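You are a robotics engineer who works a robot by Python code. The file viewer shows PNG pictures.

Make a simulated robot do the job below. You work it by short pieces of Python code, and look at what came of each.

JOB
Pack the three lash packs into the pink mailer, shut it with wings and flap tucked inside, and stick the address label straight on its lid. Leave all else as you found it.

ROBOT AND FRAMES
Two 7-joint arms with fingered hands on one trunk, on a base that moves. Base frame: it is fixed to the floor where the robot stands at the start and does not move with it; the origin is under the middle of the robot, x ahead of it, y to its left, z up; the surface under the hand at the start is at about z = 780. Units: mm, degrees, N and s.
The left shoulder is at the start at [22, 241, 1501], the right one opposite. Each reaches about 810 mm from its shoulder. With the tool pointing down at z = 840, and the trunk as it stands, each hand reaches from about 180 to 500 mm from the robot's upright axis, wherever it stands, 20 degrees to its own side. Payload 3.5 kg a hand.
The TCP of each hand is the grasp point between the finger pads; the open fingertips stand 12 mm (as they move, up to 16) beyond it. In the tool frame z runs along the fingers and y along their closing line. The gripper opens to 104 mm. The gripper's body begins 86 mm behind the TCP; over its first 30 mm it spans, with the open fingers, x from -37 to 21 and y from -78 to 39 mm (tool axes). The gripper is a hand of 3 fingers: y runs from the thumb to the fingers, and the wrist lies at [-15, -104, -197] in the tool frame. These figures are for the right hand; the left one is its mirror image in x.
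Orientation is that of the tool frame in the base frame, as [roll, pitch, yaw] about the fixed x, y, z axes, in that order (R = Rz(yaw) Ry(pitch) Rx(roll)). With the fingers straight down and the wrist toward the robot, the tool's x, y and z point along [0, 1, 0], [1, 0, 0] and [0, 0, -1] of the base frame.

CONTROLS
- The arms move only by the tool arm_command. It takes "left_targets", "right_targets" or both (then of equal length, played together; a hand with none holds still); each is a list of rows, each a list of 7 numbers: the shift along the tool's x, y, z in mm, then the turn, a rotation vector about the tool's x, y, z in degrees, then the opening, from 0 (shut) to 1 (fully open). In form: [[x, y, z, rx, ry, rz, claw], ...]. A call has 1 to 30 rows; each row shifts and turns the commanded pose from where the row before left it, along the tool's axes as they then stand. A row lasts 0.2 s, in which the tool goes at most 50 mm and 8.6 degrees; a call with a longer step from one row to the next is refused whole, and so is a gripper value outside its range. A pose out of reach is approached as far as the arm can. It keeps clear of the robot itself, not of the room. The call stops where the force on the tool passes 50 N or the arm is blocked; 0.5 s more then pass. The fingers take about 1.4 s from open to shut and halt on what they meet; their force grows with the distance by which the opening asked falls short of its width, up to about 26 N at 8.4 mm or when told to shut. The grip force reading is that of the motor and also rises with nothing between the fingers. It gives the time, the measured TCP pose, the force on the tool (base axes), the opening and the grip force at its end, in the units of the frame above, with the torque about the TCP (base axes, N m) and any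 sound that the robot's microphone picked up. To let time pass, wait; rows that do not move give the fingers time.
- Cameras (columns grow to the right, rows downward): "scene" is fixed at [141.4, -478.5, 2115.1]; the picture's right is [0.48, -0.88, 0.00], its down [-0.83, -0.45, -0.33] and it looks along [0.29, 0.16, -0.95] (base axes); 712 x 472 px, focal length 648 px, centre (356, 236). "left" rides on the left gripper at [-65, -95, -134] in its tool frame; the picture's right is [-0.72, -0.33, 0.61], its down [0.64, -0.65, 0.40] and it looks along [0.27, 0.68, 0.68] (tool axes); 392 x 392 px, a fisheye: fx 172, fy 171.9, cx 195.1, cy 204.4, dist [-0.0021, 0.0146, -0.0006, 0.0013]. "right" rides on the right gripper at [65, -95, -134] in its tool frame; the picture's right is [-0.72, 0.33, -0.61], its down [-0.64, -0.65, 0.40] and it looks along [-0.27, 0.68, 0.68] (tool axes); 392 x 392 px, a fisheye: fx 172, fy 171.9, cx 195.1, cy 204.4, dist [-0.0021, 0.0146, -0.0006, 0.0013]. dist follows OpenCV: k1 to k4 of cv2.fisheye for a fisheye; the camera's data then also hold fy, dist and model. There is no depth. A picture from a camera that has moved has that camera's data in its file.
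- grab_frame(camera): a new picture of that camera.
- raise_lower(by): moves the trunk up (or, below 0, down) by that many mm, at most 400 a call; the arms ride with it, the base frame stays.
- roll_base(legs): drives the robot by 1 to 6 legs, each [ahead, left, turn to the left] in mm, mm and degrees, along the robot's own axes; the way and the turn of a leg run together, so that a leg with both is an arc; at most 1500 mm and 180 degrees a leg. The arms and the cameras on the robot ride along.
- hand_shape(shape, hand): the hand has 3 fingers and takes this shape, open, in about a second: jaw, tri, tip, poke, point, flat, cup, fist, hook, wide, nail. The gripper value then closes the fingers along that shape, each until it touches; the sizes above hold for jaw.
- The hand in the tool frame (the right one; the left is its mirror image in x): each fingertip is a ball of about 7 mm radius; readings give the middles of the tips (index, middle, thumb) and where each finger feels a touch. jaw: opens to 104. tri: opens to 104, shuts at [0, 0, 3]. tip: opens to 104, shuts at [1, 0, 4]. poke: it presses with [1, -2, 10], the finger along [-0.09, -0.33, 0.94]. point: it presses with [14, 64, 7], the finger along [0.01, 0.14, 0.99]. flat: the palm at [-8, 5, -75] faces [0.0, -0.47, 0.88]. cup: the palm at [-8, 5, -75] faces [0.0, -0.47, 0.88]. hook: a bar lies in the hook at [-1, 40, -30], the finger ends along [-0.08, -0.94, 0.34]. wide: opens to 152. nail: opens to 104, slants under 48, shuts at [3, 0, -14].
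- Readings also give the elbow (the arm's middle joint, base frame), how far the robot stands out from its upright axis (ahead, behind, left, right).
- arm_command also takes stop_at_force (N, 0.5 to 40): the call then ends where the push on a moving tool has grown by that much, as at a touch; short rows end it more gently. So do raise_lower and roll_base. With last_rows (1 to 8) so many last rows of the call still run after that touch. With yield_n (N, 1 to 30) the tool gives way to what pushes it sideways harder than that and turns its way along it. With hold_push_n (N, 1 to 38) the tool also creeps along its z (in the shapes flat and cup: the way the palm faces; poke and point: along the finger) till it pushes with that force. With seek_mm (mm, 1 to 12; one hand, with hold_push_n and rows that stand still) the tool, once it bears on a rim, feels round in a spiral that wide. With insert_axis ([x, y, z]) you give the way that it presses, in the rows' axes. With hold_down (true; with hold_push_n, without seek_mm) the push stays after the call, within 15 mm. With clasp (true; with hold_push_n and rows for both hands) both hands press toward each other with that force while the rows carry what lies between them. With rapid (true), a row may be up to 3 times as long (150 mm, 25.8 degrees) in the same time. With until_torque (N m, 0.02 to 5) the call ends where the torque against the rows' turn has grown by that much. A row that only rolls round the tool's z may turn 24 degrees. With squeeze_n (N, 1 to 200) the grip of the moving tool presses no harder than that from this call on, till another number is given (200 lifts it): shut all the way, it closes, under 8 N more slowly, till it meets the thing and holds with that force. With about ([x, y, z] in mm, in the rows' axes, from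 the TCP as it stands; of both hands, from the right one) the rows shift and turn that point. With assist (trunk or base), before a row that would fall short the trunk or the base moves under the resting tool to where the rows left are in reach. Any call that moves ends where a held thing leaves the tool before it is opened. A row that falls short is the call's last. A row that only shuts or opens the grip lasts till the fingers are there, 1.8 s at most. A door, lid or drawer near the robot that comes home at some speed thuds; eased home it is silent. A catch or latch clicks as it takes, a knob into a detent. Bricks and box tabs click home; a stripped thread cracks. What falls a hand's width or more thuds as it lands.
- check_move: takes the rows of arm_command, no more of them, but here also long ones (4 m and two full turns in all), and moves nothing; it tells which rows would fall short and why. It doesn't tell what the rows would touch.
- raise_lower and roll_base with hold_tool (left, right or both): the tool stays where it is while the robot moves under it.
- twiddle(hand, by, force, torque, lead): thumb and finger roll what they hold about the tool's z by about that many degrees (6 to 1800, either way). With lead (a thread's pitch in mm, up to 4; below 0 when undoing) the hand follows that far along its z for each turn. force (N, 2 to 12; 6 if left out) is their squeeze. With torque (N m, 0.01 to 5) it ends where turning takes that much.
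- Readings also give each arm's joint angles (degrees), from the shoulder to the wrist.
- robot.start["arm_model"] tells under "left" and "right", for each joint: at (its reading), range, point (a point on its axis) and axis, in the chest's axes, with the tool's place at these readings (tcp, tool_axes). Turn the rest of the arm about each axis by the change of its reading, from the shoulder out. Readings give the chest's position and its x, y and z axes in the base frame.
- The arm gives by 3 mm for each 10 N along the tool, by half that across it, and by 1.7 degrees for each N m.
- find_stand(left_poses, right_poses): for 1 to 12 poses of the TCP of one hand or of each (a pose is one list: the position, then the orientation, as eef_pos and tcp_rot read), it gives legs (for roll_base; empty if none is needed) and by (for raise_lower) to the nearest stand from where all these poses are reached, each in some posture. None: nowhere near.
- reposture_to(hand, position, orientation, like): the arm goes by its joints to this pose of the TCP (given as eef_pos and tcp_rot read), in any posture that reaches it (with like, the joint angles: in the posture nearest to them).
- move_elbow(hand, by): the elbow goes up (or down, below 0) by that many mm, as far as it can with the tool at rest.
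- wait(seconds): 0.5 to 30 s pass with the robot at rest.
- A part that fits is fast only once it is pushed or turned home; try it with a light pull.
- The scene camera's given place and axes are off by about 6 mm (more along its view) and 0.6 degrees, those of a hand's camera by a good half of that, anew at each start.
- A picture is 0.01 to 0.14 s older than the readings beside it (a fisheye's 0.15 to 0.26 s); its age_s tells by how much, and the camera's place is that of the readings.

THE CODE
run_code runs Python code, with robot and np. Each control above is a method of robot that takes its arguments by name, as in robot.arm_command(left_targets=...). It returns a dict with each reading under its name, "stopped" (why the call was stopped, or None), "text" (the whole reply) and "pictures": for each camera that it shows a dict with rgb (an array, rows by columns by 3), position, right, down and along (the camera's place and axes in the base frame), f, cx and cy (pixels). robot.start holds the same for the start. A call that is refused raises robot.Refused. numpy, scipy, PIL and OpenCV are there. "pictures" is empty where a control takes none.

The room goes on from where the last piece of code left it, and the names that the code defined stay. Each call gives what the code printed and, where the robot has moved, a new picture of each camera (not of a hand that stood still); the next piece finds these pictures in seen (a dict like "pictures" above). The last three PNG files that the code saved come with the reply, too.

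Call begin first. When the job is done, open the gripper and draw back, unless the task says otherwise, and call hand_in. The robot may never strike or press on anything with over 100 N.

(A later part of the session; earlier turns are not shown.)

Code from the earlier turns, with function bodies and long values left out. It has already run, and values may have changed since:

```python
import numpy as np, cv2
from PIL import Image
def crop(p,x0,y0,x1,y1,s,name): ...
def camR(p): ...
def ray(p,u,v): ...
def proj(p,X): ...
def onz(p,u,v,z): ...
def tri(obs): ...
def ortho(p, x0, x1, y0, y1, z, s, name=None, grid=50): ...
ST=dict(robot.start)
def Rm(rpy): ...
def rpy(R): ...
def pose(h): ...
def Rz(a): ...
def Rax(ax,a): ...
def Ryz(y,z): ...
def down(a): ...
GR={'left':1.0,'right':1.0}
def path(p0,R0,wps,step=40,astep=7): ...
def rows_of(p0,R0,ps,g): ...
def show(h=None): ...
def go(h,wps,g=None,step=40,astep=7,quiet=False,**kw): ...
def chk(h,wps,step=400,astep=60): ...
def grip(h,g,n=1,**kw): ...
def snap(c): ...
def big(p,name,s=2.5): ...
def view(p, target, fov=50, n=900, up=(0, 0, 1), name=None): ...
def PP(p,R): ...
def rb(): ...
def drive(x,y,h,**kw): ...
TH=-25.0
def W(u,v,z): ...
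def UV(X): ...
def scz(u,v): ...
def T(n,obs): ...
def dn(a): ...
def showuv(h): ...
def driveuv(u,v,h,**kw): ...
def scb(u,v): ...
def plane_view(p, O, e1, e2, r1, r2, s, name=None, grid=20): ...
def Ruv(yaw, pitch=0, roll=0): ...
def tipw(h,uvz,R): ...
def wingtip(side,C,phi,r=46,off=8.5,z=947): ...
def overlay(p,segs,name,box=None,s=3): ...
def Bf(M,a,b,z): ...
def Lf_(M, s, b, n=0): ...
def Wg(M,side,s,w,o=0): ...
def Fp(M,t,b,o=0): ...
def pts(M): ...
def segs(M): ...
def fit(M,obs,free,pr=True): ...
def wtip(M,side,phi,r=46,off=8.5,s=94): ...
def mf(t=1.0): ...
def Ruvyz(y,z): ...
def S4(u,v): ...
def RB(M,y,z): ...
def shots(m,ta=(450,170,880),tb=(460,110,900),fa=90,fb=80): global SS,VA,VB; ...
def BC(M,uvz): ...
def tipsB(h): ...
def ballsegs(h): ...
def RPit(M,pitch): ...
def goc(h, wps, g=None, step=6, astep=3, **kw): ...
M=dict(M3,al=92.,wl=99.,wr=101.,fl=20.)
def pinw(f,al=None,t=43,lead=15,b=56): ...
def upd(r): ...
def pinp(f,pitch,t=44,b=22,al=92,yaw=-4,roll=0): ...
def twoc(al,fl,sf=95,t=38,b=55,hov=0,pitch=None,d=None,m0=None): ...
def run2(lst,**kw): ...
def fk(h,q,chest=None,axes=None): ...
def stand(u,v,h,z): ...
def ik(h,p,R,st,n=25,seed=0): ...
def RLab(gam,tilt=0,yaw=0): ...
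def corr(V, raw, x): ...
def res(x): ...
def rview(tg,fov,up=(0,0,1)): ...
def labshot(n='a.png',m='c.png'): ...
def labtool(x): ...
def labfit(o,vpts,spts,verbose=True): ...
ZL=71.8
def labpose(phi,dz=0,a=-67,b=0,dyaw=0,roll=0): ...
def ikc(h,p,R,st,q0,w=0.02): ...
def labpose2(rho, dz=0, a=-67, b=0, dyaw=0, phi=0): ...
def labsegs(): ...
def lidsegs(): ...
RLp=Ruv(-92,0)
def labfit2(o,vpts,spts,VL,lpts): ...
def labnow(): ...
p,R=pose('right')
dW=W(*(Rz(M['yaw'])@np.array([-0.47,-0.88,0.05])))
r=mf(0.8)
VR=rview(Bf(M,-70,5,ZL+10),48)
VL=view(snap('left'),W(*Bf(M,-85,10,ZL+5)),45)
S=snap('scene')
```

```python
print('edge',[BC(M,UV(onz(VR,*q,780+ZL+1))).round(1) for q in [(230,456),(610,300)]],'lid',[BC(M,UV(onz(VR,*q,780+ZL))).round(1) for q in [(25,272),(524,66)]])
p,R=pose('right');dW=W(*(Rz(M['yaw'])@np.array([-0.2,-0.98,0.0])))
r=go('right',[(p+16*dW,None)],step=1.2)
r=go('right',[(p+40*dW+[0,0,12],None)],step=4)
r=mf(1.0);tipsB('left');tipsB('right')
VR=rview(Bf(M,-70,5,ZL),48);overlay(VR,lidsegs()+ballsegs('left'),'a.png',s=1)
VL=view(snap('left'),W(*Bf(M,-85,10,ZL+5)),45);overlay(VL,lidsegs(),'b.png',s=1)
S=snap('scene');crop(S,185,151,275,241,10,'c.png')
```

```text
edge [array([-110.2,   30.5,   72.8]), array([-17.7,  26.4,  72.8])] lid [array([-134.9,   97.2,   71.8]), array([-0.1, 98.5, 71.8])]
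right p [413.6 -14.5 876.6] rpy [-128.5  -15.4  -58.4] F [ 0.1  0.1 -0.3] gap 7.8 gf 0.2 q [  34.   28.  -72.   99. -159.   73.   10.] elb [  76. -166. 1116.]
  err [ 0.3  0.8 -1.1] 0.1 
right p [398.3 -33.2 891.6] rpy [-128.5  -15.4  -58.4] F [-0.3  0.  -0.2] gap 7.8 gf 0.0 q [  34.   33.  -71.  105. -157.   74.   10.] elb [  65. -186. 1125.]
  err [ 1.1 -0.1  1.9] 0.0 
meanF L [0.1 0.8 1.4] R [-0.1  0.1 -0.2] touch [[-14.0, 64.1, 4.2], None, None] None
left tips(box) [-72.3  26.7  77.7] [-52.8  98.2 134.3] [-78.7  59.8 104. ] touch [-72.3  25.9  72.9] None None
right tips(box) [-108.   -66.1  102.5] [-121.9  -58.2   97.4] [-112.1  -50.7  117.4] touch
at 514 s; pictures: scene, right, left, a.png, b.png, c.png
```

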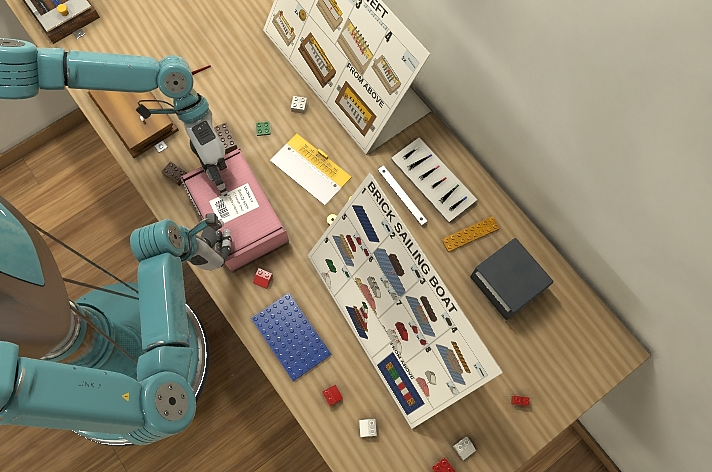

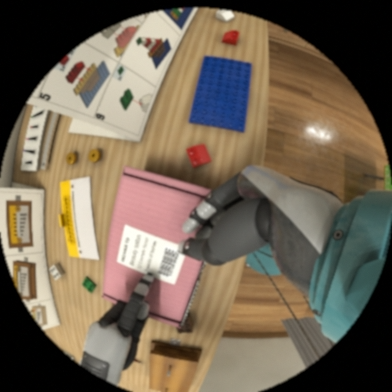

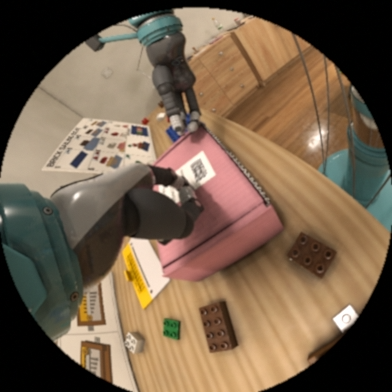

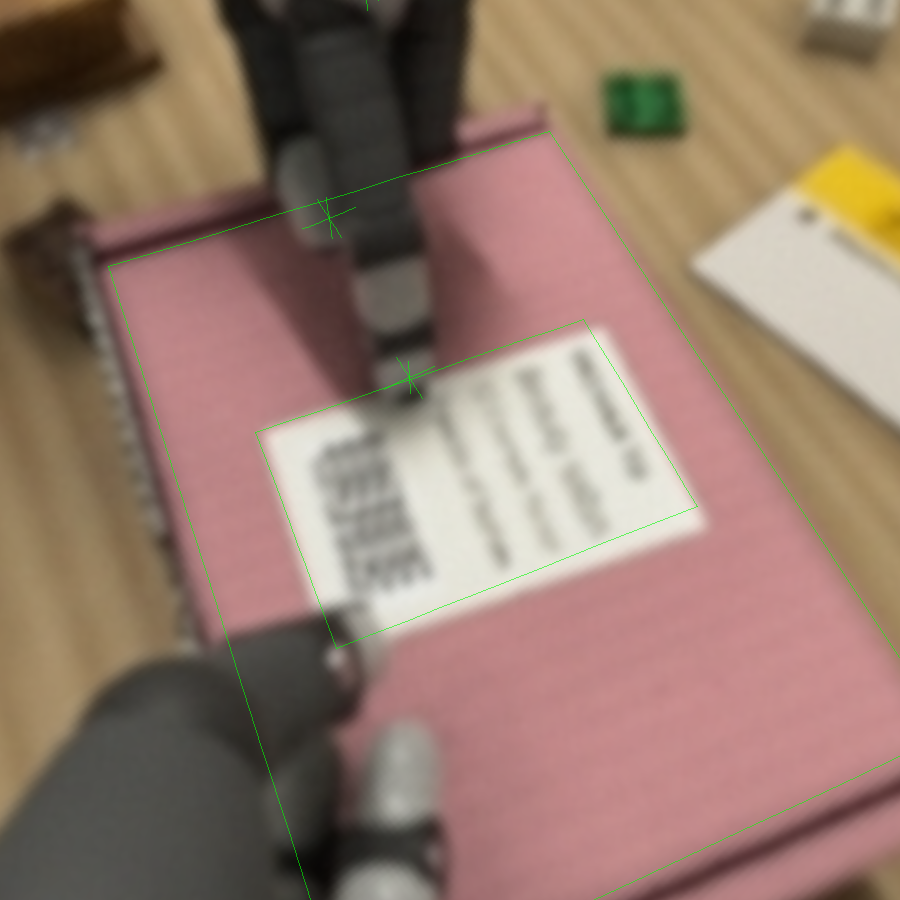

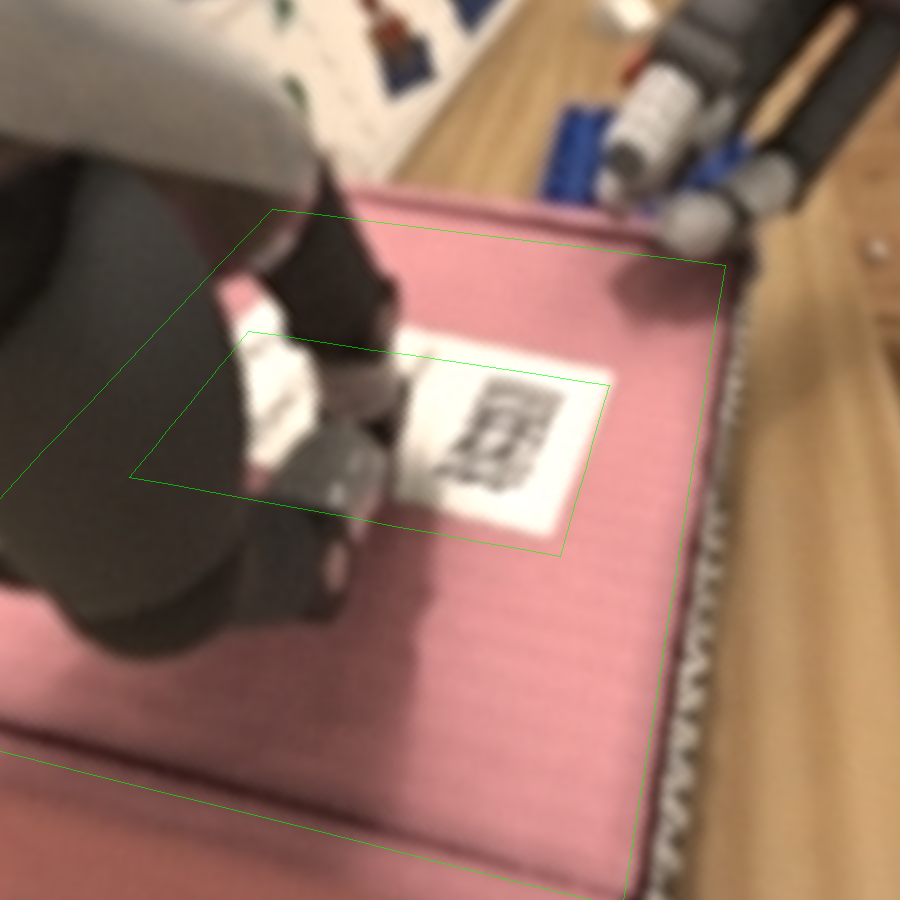

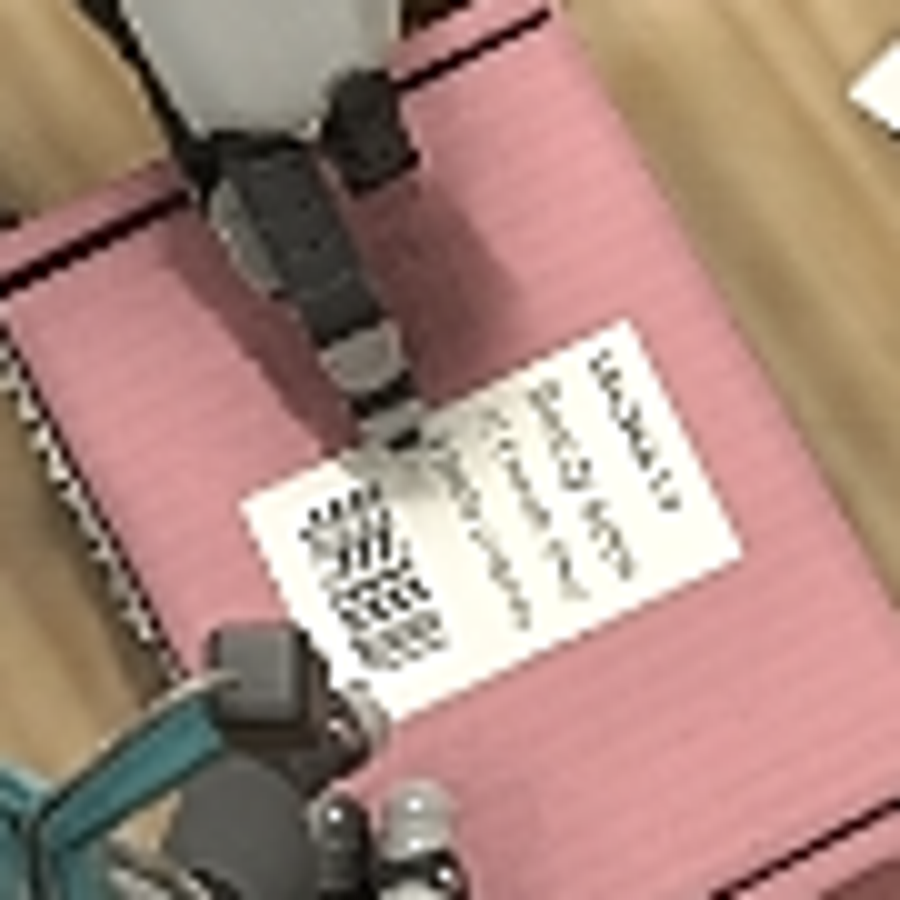

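```python
p,R=pose('left')
r=go('left',[(p+[0,0,10],None)],step=3)
r=go('left',[tipw('left',Bf(M,-72,60,ZL+50),RLp)],step=15)
p,R=pose('right')
r=go('right',[(p+W(*(Rz(M['yaw'])@np.array([-10,-35,40.]))),None)],step=12)
def lidview(p,name=None,s=5,z=ZL+0.5):
    A,B=np.meshgrid(np.arange(20,-160,-1/s),np.arange(125,-125,-1/s),indexing='ij')
    X=np.stack([A,B,np.full_like(A,z)],-1)@Rz(M['yaw']).T+[M['u'],M['v'],780]
    uv=proj(p,X@Rz(TH).T).astype(np.float32)
    im=cv2.remap(p['rgb'],uv[...,0],uv[...,1],cv2.INTER_CUBIC)
    if name: Image.fromarray(im).save(name)
    return im
def edges(im,s=5):
    g=cv2.GaussianBlur(im[...,1].astype(np.float32),(0,0),2);out={}
    ai=lambda a:int((20-a)*s);bi=lambda b:int((125-b)*s)
    def line(kind,rng,lo,hi,mode):
        P=[]
        for t in np.arange(*rng):
            if kind=='b': pr=g[ai(t),bi(hi):bi(lo)]
            else: pr=g[ai(hi):ai(lo),bi(t)]
            d=np.gradient(pr) if mode!='dark' else -(pr-np.median(pr))
            if mode=='neg': d=-d
            w=np.clip(d-0.5*d.max(),0,None);c=(w*np.arange(len(w))).sum()/w.sum()
            P.append((t,hi-c/s))
        P=np.array(P);k=np.polyfit(P[:,0],P[:,1],1)
        for _ in range(3):
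            e=P[:,1]-np.polyval(k,P[:,0]);m=abs(e)<max(2*np.median(abs(e))*1.5,0.2);k=np.polyfit(P[m,0],P[m,1],1)
        ang=np.degrees(np.arctan(k[0]))*(1 if kind=='b' else -1)
        return round(ang,2),round(np.polyval(k,-67 if kind=='b' else 0),1)
    out['labL']=line('b',(-102,-30,1),21,40,'pos');out['labR']=line('b',(-102,-30,1),-42,-24,'neg')
    out['labF']=line('a',(-24,20,1),-26,-10,'pos');out['labN']=line('a',(-24,20,1),-120,-106,'neg')
    out['gapL']=line('b',(-125,-10,1),92,106,'dark');out['gapR']=line('b',(-125,-10,1),-106,-92,'dark')
    return out
S=snap('scene');print('scene',edges(lidview(S,'c.png')))
VR=rview(Bf(M,-67,0,ZL),80);print('right',edges(lidview(VR,'a.png')))
```

```text
left p [518.3  69.3 865.7] rpy [-179.8    0.3  -27.4] F [0.2 0.1 0. ] gap 0.2 gf 0.0 q [ 51.   8. -60.  43.  84. -61. -77.] elb [ 417.  357. 1161.]
  err [-1.3  0.4 -1.4] 0.1 
left p [536.8  97.3 902.2] rpy [179.8  -0.1 -26.7] F [0.4 0.  0.3] gap 0.2 gf 0.1 q [ 51.  17. -59.  56.  84. -64. -71.] elb [ 430.  402. 1166.]
  err [1.1 1.2 1. ] 0.4 
right p [370.6 -59.7 931.9] rpy [-128.4  -15.4  -58.4] F [-0.5  0.8 -0.1] gap 7.8 gf 0.0 q [  34.   41.  -68.  116. -153.   78.   10.] elb [  36. -214. 1147.]
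  err [-1.2 -1.1  0.6] 0.1 
scene {'labL': (np.float64(-2.8), np.float64(24.5)), 'labR': (np.float64(-2.96), np.float64(-35.7)), 'labF': (np.float64(-3.72), np.float64(-23.3)), 'labN': (np.float64(-3.79), np.float64(-113.2)), 'gapL': (np.float64(-0.75), np.float64(95.6)), 'gapR': (np.float64(-0.99), np.float64(-102.0))}
right {'labL': (np.float64(-2.06), np.float64(28.1)), 'labR': (np.float64(-2.48), np.float64(-33.8)), 'labF': (np.float64(-3.51), np.float64(-19.8)), 'labN': (np.float64(-3.26), np.float64(-112.3)), 'gapL': (np.float64(0.02), np.float64(100.5)), 'gapR': (np.float64(-0.76), np.float64(-101.4))}
at 519 s; pictures: scene, right, left, c.png, a.png
```

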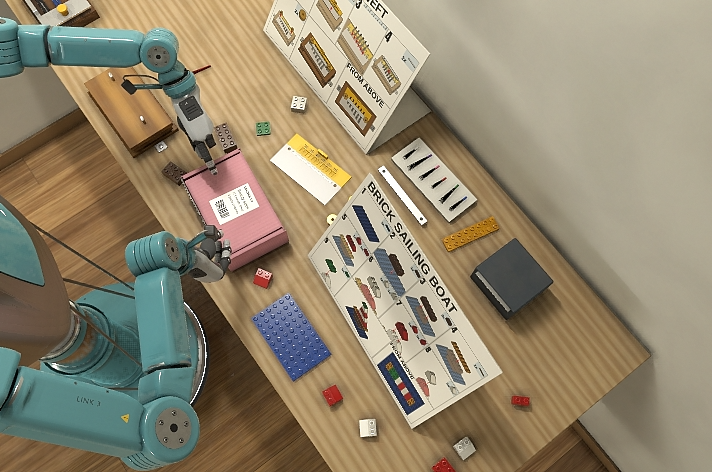

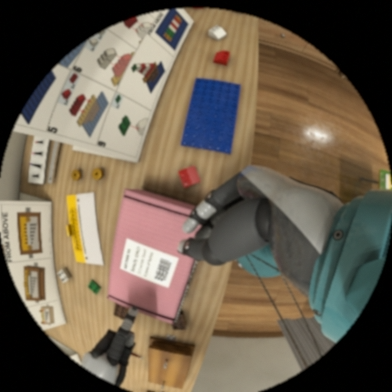

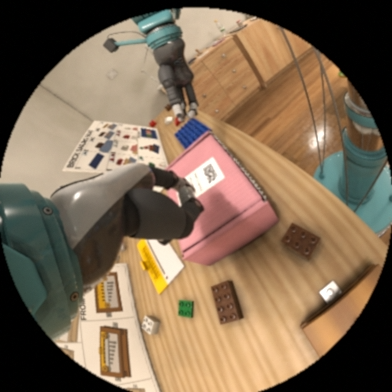

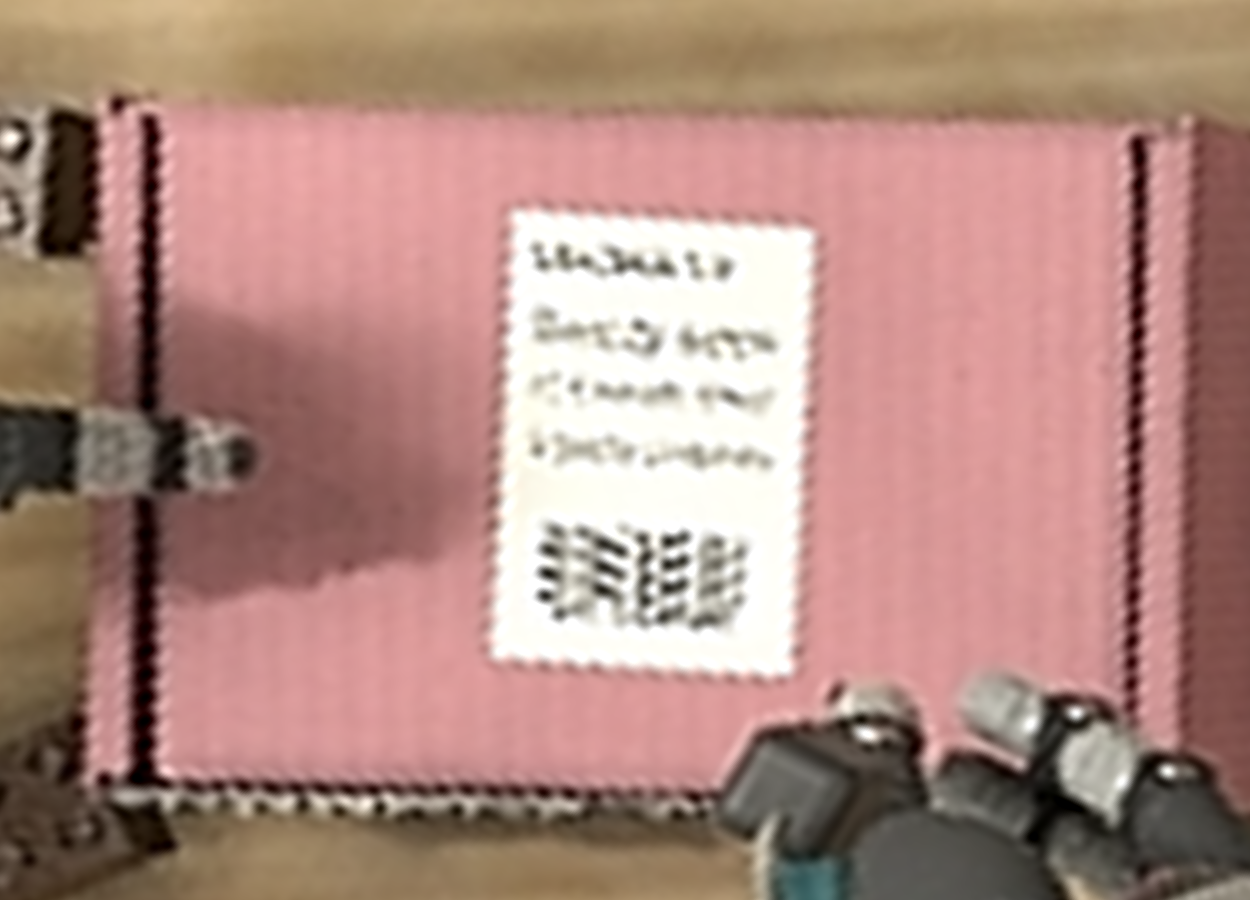

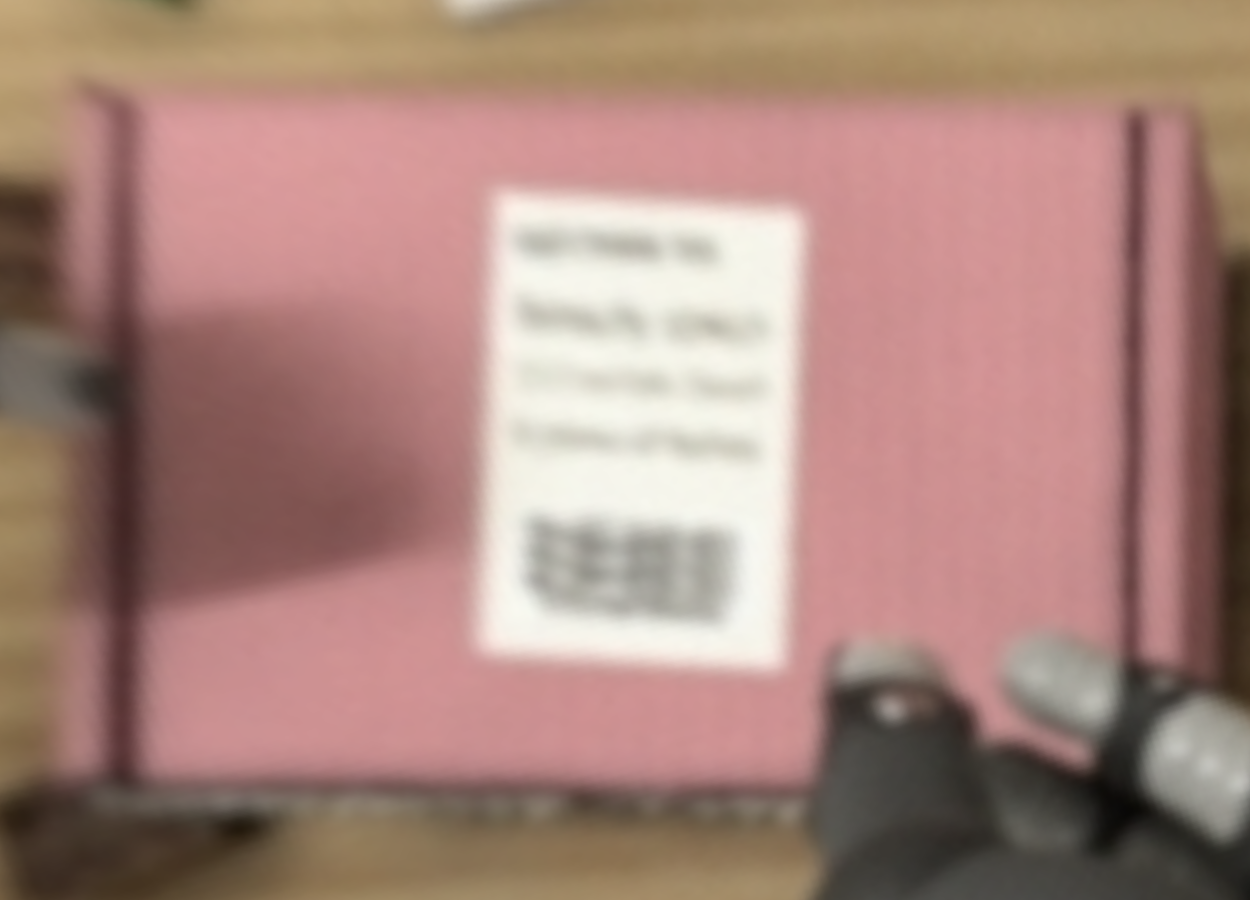

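```python
p,R=pose('right')
r=go('right',[(p+[0,0,20],None)],step=12)
r=upd(robot.hand_shape(shape='point',hand='right'));GR['right']=1.0
print(ST['right_fingertips']);tipsB('right')
RRp=pose('right')[1]
wr=[tipw('right',Bf(M,-103,-4,ZL+35),RRp),tipw('right',Bf(M,-103,-4,ZL+13),RRp)]
c=chk('right',wr+[tipw('right',Bf(M,-103,-4,ZL+2),RRp)])
wl=[tipw('left',Bf(M,-30,-4,ZL+45),RLp),tipw('left',Bf(M,-30,-4,ZL+13),RLp)]
c2=chk('left',wl+[tipw('left',Bf(M,-30,-4,ZL+2),RLp)])
for h,w in (('right',wr),('left',wl)):
    p,R=w[-1];print(h,'wrist',BC(M,UV(p+R@np.array([-15 if h=='right' else 15,-104,-197]))).round(),'cam',BC(M,UV(p+R@np.array([65 if h=='right' else -65,-95,-134]))).round(),'tips',[BC(M,UV(p+R@np.array(t))).round() for t in ST[h+'_fingertips']],'thumbside',BC(M,UV(p+R@np.array([0,-52,-60]))).round())
```

```text
right p [372.  -58.1 951.8] rpy [-128.4  -15.5  -58.4] F [0.  0.1 0.3] gap 7.8 gf 0.0 q [  36.   42.  -67.  119. -151.   81.   10.] elb [  43. -220. 1153.]
  err [ 1.4  1.6 -0.1] 0.1 
[[14.0, 64.8, -0.6], [-9.9, -8.3, -53.6], [19.0, 32.5, -28.9]]
right tips(box) [-119.3 -142.6  126.5] [-159.1 -117.2  207.1] [-126.1 -141.3  169.2] touch
every row is in reach
right fingertips at the last pose, as now bent (base frame): [[435.0, 7.0, 853.0], [413.0, 48.0, 934.0], [431.0, 12.0, 894.0]]
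left hand would fall short: row 1, 2, 3 (row 1: the arm is stretched; short by 4.0 mm and 0.0 degrees; the last pose is in reach with the trunk moved by -150.0 mm; with assist the robot looks for a place from which the rows are in reach)
left fingertips at the last pose, as now bent (base frame): [[497.0, -32.0, 852.0], [550.0, 20.0, 910.0], [508.0, 0.0, 879.0]]
right wrist [-211.   -3.  321.] cam [-111.   -6.  298.] tips [array([-103.,   -5.,   84.]), array([-143.,   21.,  164.]), array([-110.,   -4.,  126.])] thumbside [-133.   41.  204.]
left wrist [-12. 163. 281.] cam [-91. 149. 218.] tips [array([-30.,  -6.,  84.]), array([-11.,  66., 141.]), array([-37.,  27., 111.])] thumbside [-24. 110. 144.]
at 521 s; pictures: scene, right
```

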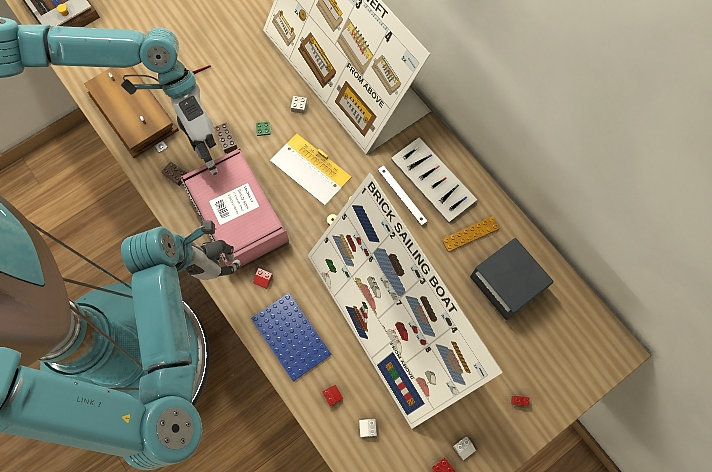

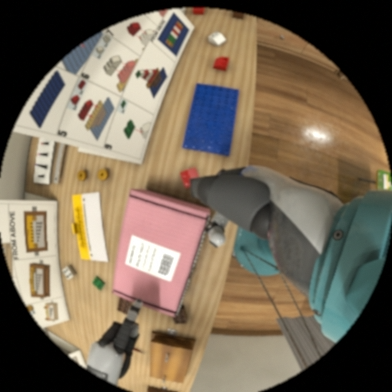

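```python
r=driveuv(-14,222,0)
RRp=pose('right')[1];tipsB('right');tipsB('left')
wr=[tipw('right',Bf(M,-103,-4,ZL+40),RRp),tipw('right',Bf(M,-103,-4,ZL+14),RRp)]
c=chk('right',wr+[tipw('right',Bf(M,-103,-4,ZL+2),RRp)])
wl=[tipw('left',Bf(M,-30,-4,ZL+45),RLp),tipw('left',Bf(M,-30,-4,ZL+14),RLp)]
c2=chk('left',wl+[tipw('left',Bf(M,-30,-4,ZL+2),RLp)])
if 'every row' in c['text'] and 'every row' in c2['text']:
    r=go('left',wl,step=12);r=go('right',wr,step=12)
tipsB('right');tipsB('left')
S=snap('scene');crop(S,160,130,300,270,6,'c.png')
```

```text
None [ 80.3 210.8 -24.9]
uv [-16.3 225.    0. ]
right tips(box) [ -83.8 -155.4  126.5] [-126.7 -134.7  207. ] [ -90.7 -152.8  168.7] touch
left tips(box) [-34.7  44.3 122.3] [-16.9 116.6 179.4] [-42.1  77.8 149.2] touch
every row is in reach
right fingertips at the last pose, as now bent (base frame): [[436.0, 9.0, 854.0], [410.0, 48.0, 935.0], [431.0, 14.0, 896.0]]
every row is in reach
left fingertips at the last pose, as now bent (base frame): [[497.0, -29.0, 853.0], [550.0, 22.0, 910.0], [508.0, 2.0, 880.0]]
left p [536.8  21.3 863.3] rpy [179.8   0.  -26.8] F [ 0.  -0.9 -0.1] gap 0.2 gf 0.0 q [ 52.   5. -59.  40.  83. -60. -77.] elb [ 432.  314. 1160.]
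  err [-2.2  1.7 -1.9] 0.3 
right p [456.2  52.7 910.8] rpy [-128.4  -15.5  -58.5] F [ 0.5 -0.3 -0.4] gap 0.1 gf 0.1 q [  45.   15.  -84.   98. -156.   82.   24.] elb [ 172. -156. 1128.]
  err [0.4 0.6 1.3] 0.2 
right tips(box) [-102.8   -3.2   87. ] [-145.7   17.8  167.4] [-109.7   -0.5  129.2] touch
left tips(box) [-31.8  -5.6  83.4] [-14.1  66.7 140.5] [-39.3  27.9 110.3] touch
at 528 s; pictures: scene, right, left, c.png
```

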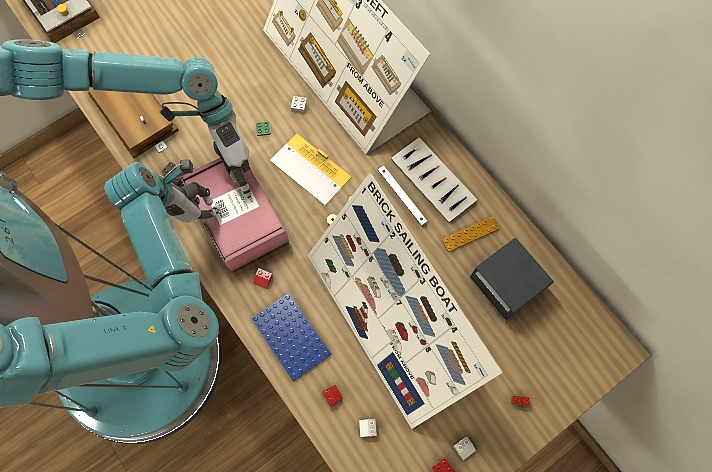

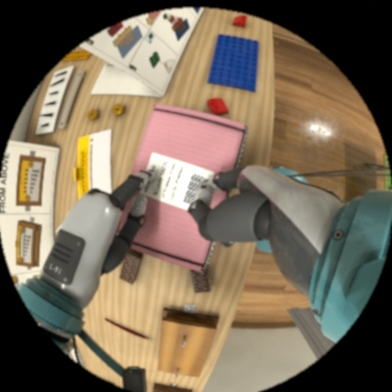

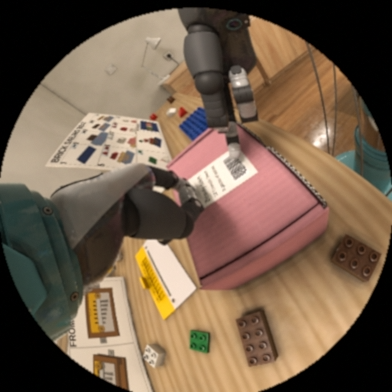

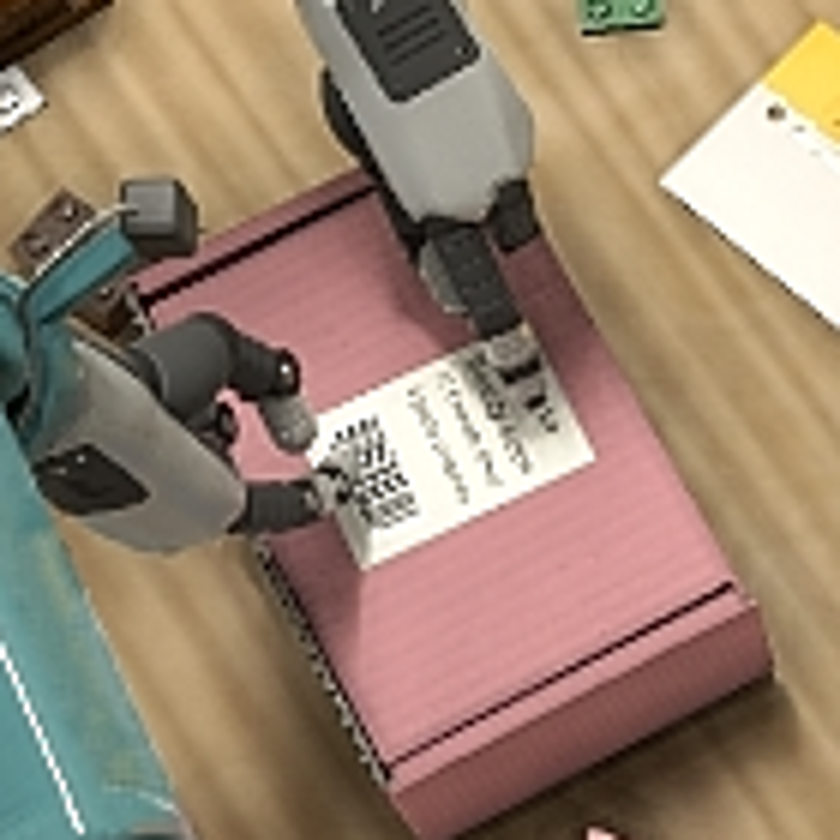

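```python
def still(h,n=4,**kw):
    return upd(robot.arm_command(**{h+'_targets':[[0,0,0,0,0,0,GR[h]]]*n},**kw))
def touchdown(h,F,first=0,st=0.6,nmax=14):
    for k in range(nmax):
        p,R=pose(h);d=R.T@np.array([0,0,-(first if (k==0 and first) else st)])
        r=upd(robot.arm_command(**{h+'_targets':[[*map(float,d),0,0,0,GR[h]]]+[[0,0,0,0,0,0,GR[h]]]*3}))
        f=UV(r[h+'_mean force']);print(k,f,r.get(h+'_touch') is not None,end=' | ')
        if f[2]>F: break
    print();tipsB(h)
touchdown('right',1.2,first=5.5)
touchdown('left',0.7,first=2.5)
def measure(n='a.png'):
    S=snap('scene');e=edges(lidview(S,'c.png'));print('scene',{k:tuple(map(float,v)) for k,v in e.items()})
    VR=rview(Bf(M,-67,0,ZL),80);e=edges(lidview(VR,n));print('right',{k:tuple(map(float,v)) for k,v in e.items()})
measure()
```

```text
0 [-0.1  0.2 -0. ] False | 1 [-0.4  0.5 -0.2] False | 2 [-0.4 -0.3  2.2] True | 
right tips(box) [-102.9   -2.6   78.9] [-146.    16.8  158.6] [-110.1   -1.5  120.4] touch [-104.8   -2.8   70.6] None None
0 [-0.2 -0.6  0.1] False | 1 [-0.3 -0.1 -0.1] False | 2 [ 0.2 -0.5  0.1] False | 3 [ 0.1 -0.1  0.1] False | 4 [0.4 0.4 0. ] False | 5 [0.1 0.4 0.3] False | 6 [-0.   0.1  0.1] False | 7 [-0.4 -0.1  1.2] True | 
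left tips(box) [-32.3  -3.2  79. ] [-13.7  68.3 135.9] [-38.9  29.4 105.7] touch [-32.   -3.9  73. ] None None
scene {'labL': (-2.81, 24.5), 'labR': (-2.91, -35.6), 'labF': (-4.05, -23.5), 'labN': (-3.36, -113.2), 'gapL': (-0.25, 95.8), 'gapR': (-0.97, -102.0)}
right {'labL': (-3.32, 25.9), 'labR': (-3.59, -35.1), 'labF': (-3.18, -20.3), 'labN': (-7.51, -111.6), 'gapL': (-0.57, 97.7), 'gapR': (-1.07, -102.0)}
at 540 s; pictures: scene, right, left, c.png, a.png
```

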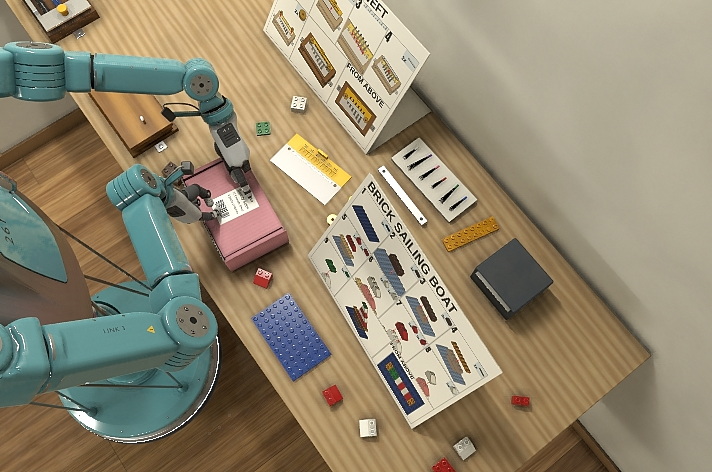

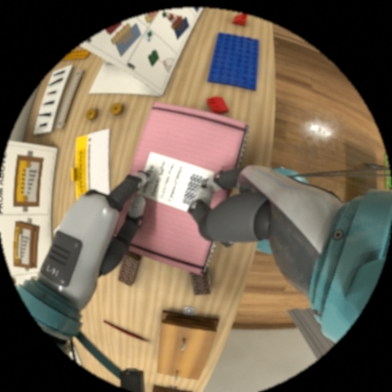

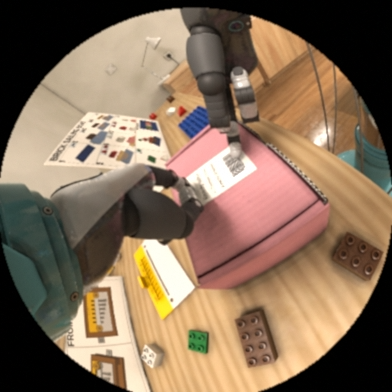

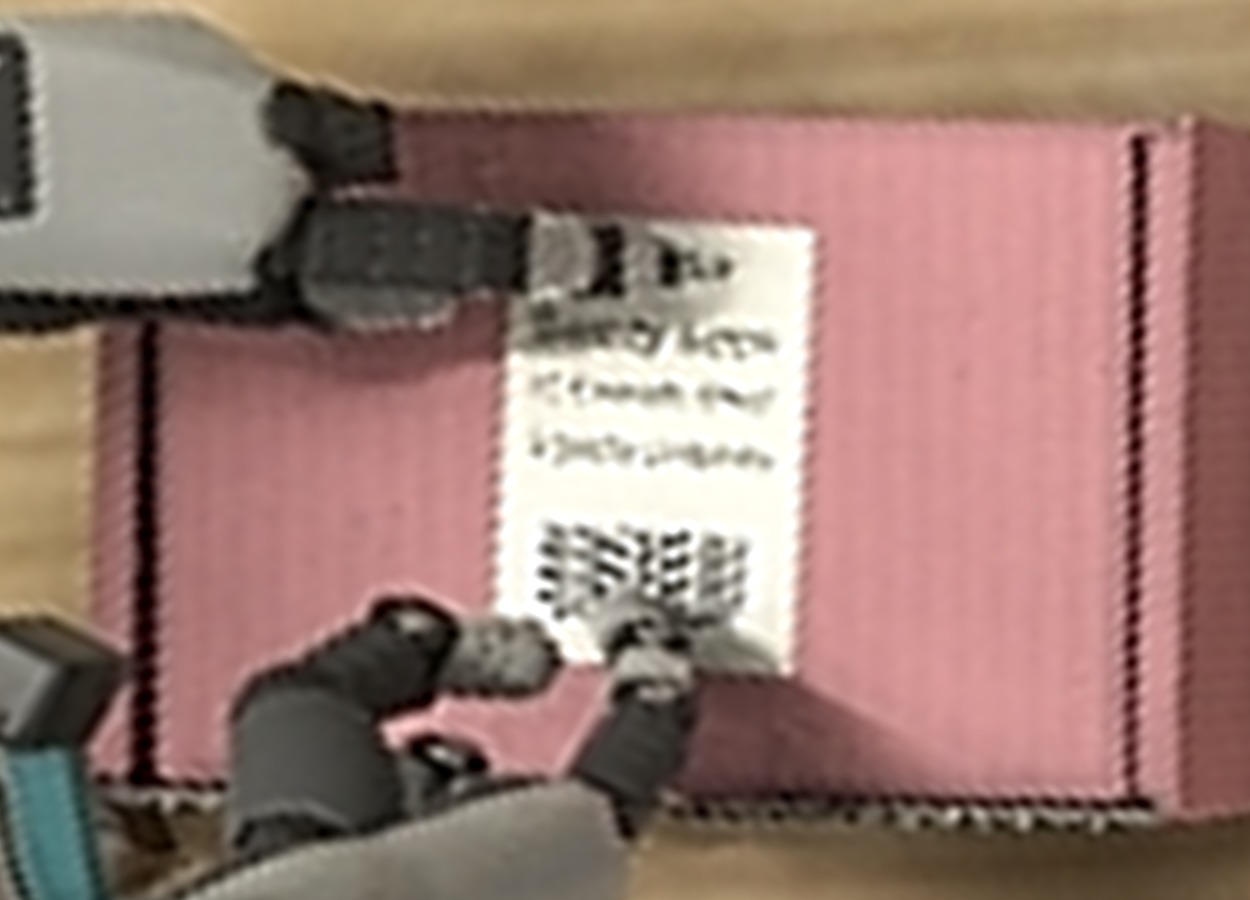

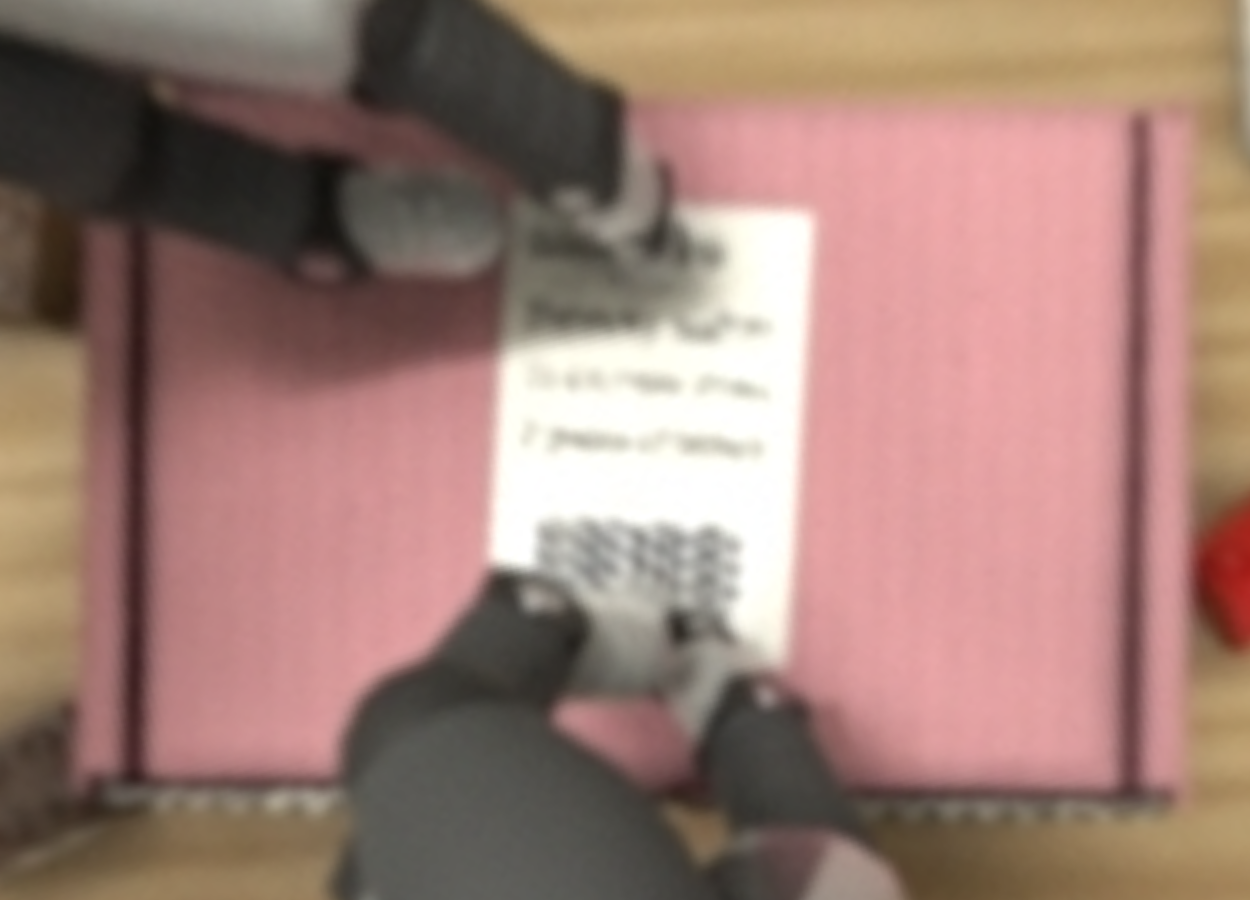

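```python
def slide(h,dab,n=4):
    p,R=pose(h);d=R.T@W(*(Rz(M['yaw'])@np.array(dab,float)))/n
    r=upd(robot.arm_command(**{h+'_targets':[[*map(float,d),0,0,0,GR[h]]]*n+[[0,0,0,0,0,0,GR[h]]]*4}))
    print(r['stopped'],'L',UV(r['left_mean force']),'R',UV(r['right_mean force']));tipsB(h)
slide('left',(0,3,0))
measure()
```

```text
None L [-0.2 -0.4  1. ] R [-0.3  0.3  4.1]
left tips(box) [-28.9  -0.6  78.9] [-11.4  69.9 136.2] [-36.6  31.  106. ] touch [-29.   -0.4  73.8] None None
scene {'labL': (-2.89, 24.4), 'labR': (-2.84, -35.6), 'labF': (-4.25, -23.4), 'labN': (-1.54, -113.7), 'gapL': (-0.54, 95.7), 'gapR': (-0.97, -102.0)}
right {'labL': (-3.03, 27.2), 'labR': (-3.45, -33.9), 'labF': (-7.37, -18.4), 'labN': (-8.52, -112.0), 'gapL': (-0.51, 99.5), 'gapR': (-1.1, -101.3)}
at 542 s; pictures: scene, right, left, c.png, a.png
```

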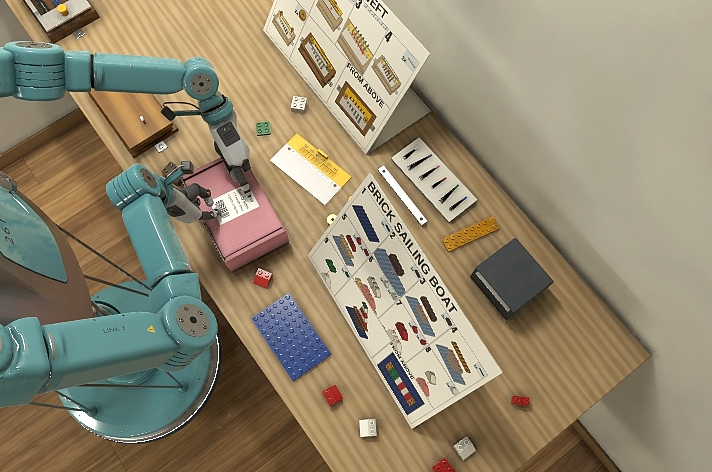

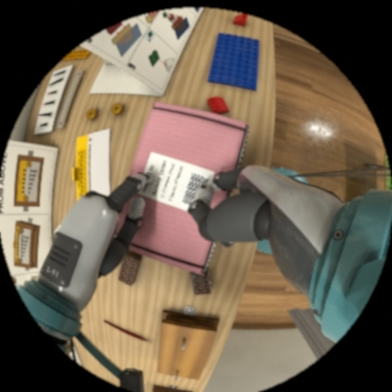

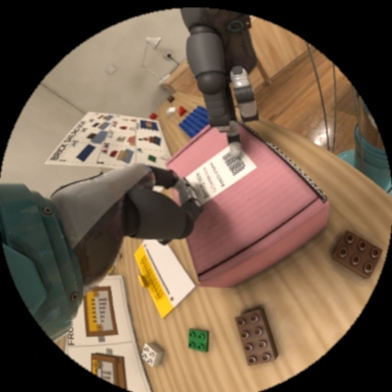

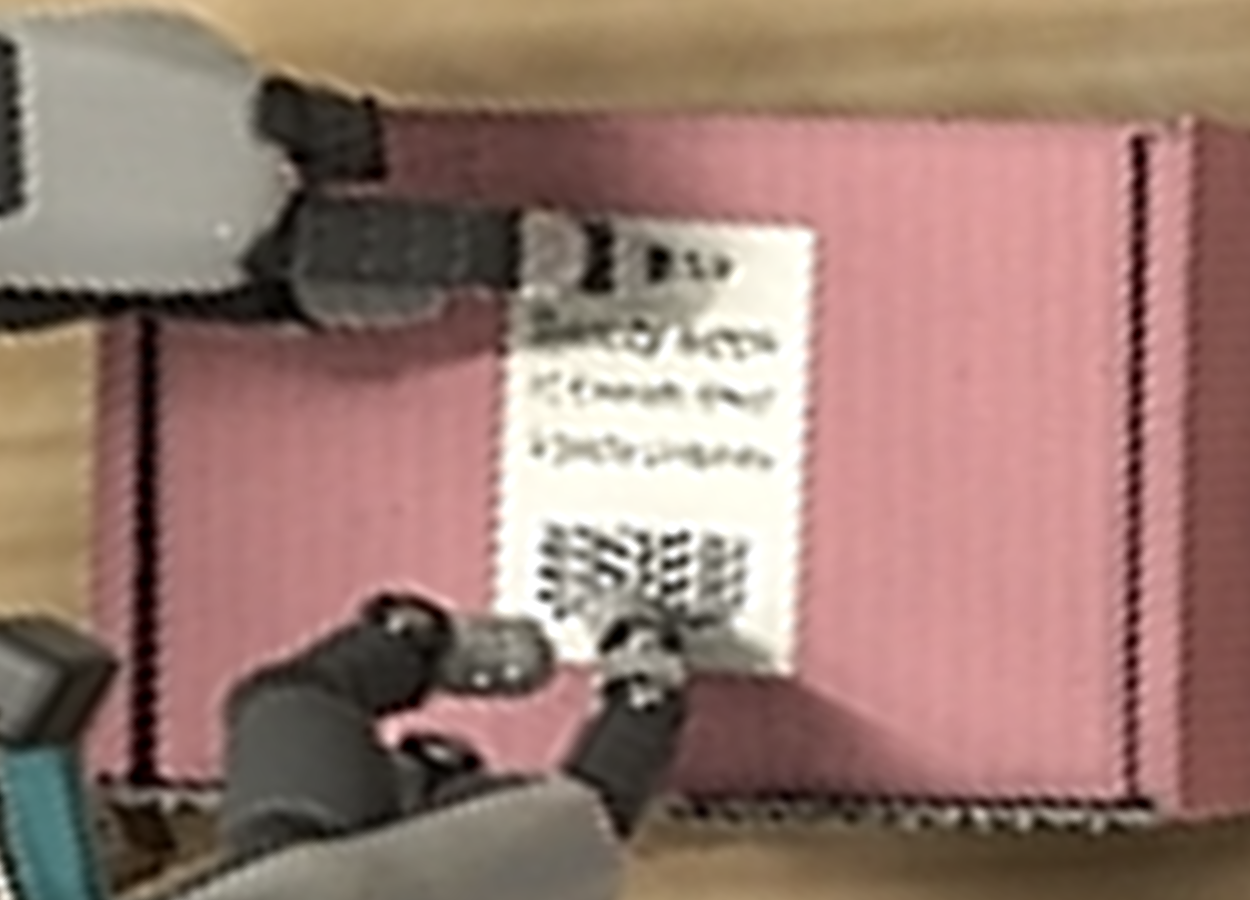

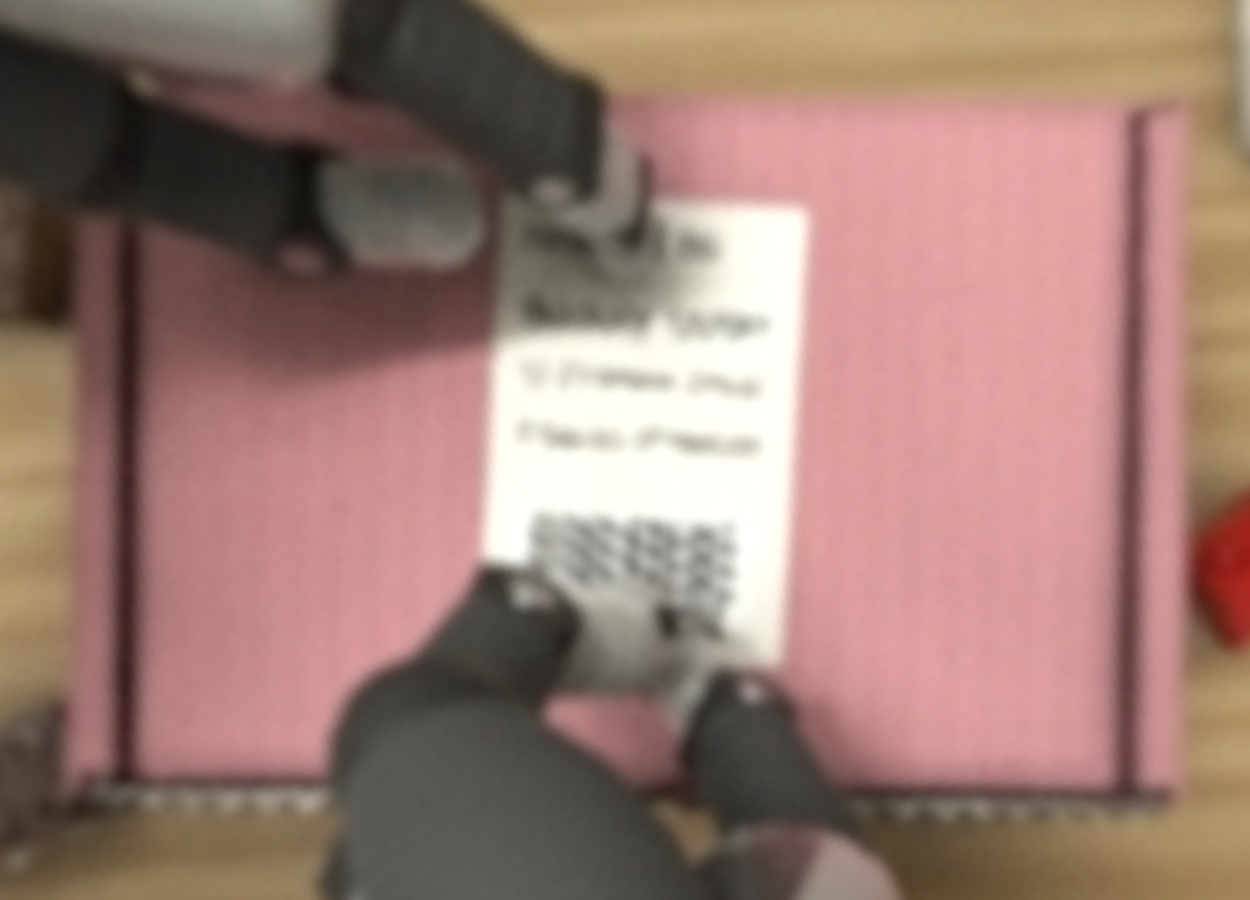

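```python
p,R=pose('right')
r=go('right',[(p+[0,0,12],None)],step=3,quiet=True)
r=go('right',[tipw('right',Bf(M,-125,-120,ZL+70),RRp)],step=20)
def press(a,b,F=8,n=10):
    p,R=pose('left')
    up=p.copy();up[2]=780+ZL+16
    r=go('left',[(up,None)],step=4,quiet=True)
    r=go('left',[tipw('left',Bf(M,a,b,ZL+15),RLp),tipw('left',Bf(M,a,b,ZL+9.5),RLp)],step=10,quiet=True)
    r=still('left',n,hold_push_n=F)
    p,R=pose('left');t=ST['left_touch']
    print((a,b),r['stopped'],'F',UV(r['left_wrist_force']),'mean',UV(r['left_mean force']),'tip',BC(M,UV(p+R@np.array(ST['left_fingertips'][0]))),r.get('sound',''))
    return r
r=press(-66,-3,10,16)
measure()
```

```text
right p [377.9 -36.5 964.3] rpy [-128.4  -15.3  -58.3] F [ 0.4 -0.1  0.1] gap 0.0 gf 0.0 q [  45.   39.  -81.  126. -152.   86.   24.] elb [  95. -251. 1162.]
  err [ 0.4 -0.3 -1.2] 0.2 
(-66, -3) None F [-1.2  2.9  8.8] mean [-0.4  3.3  8.1] tip [-66.8  -7.5  77.8] 
scene {'labL': (-2.93, 24.2), 'labR': (-2.93, -35.7), 'labF': (-3.8, -23.3), 'labN': (-3.81, -113.1), 'gapL': (-0.43, 95.8), 'gapR': (-1.02, -102.0)}
right {'labL': (-4.0, 25.9), 'labR': (-2.84, -34.0), 'labF': (-3.44, -22.3), 'labN': (-3.37, -114.3), 'gapL': (-4.48, 96.2), 'gapR': (-0.84, -100.8)}
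at 551 s; pictures: scene, right, left, c.png, a.png
```

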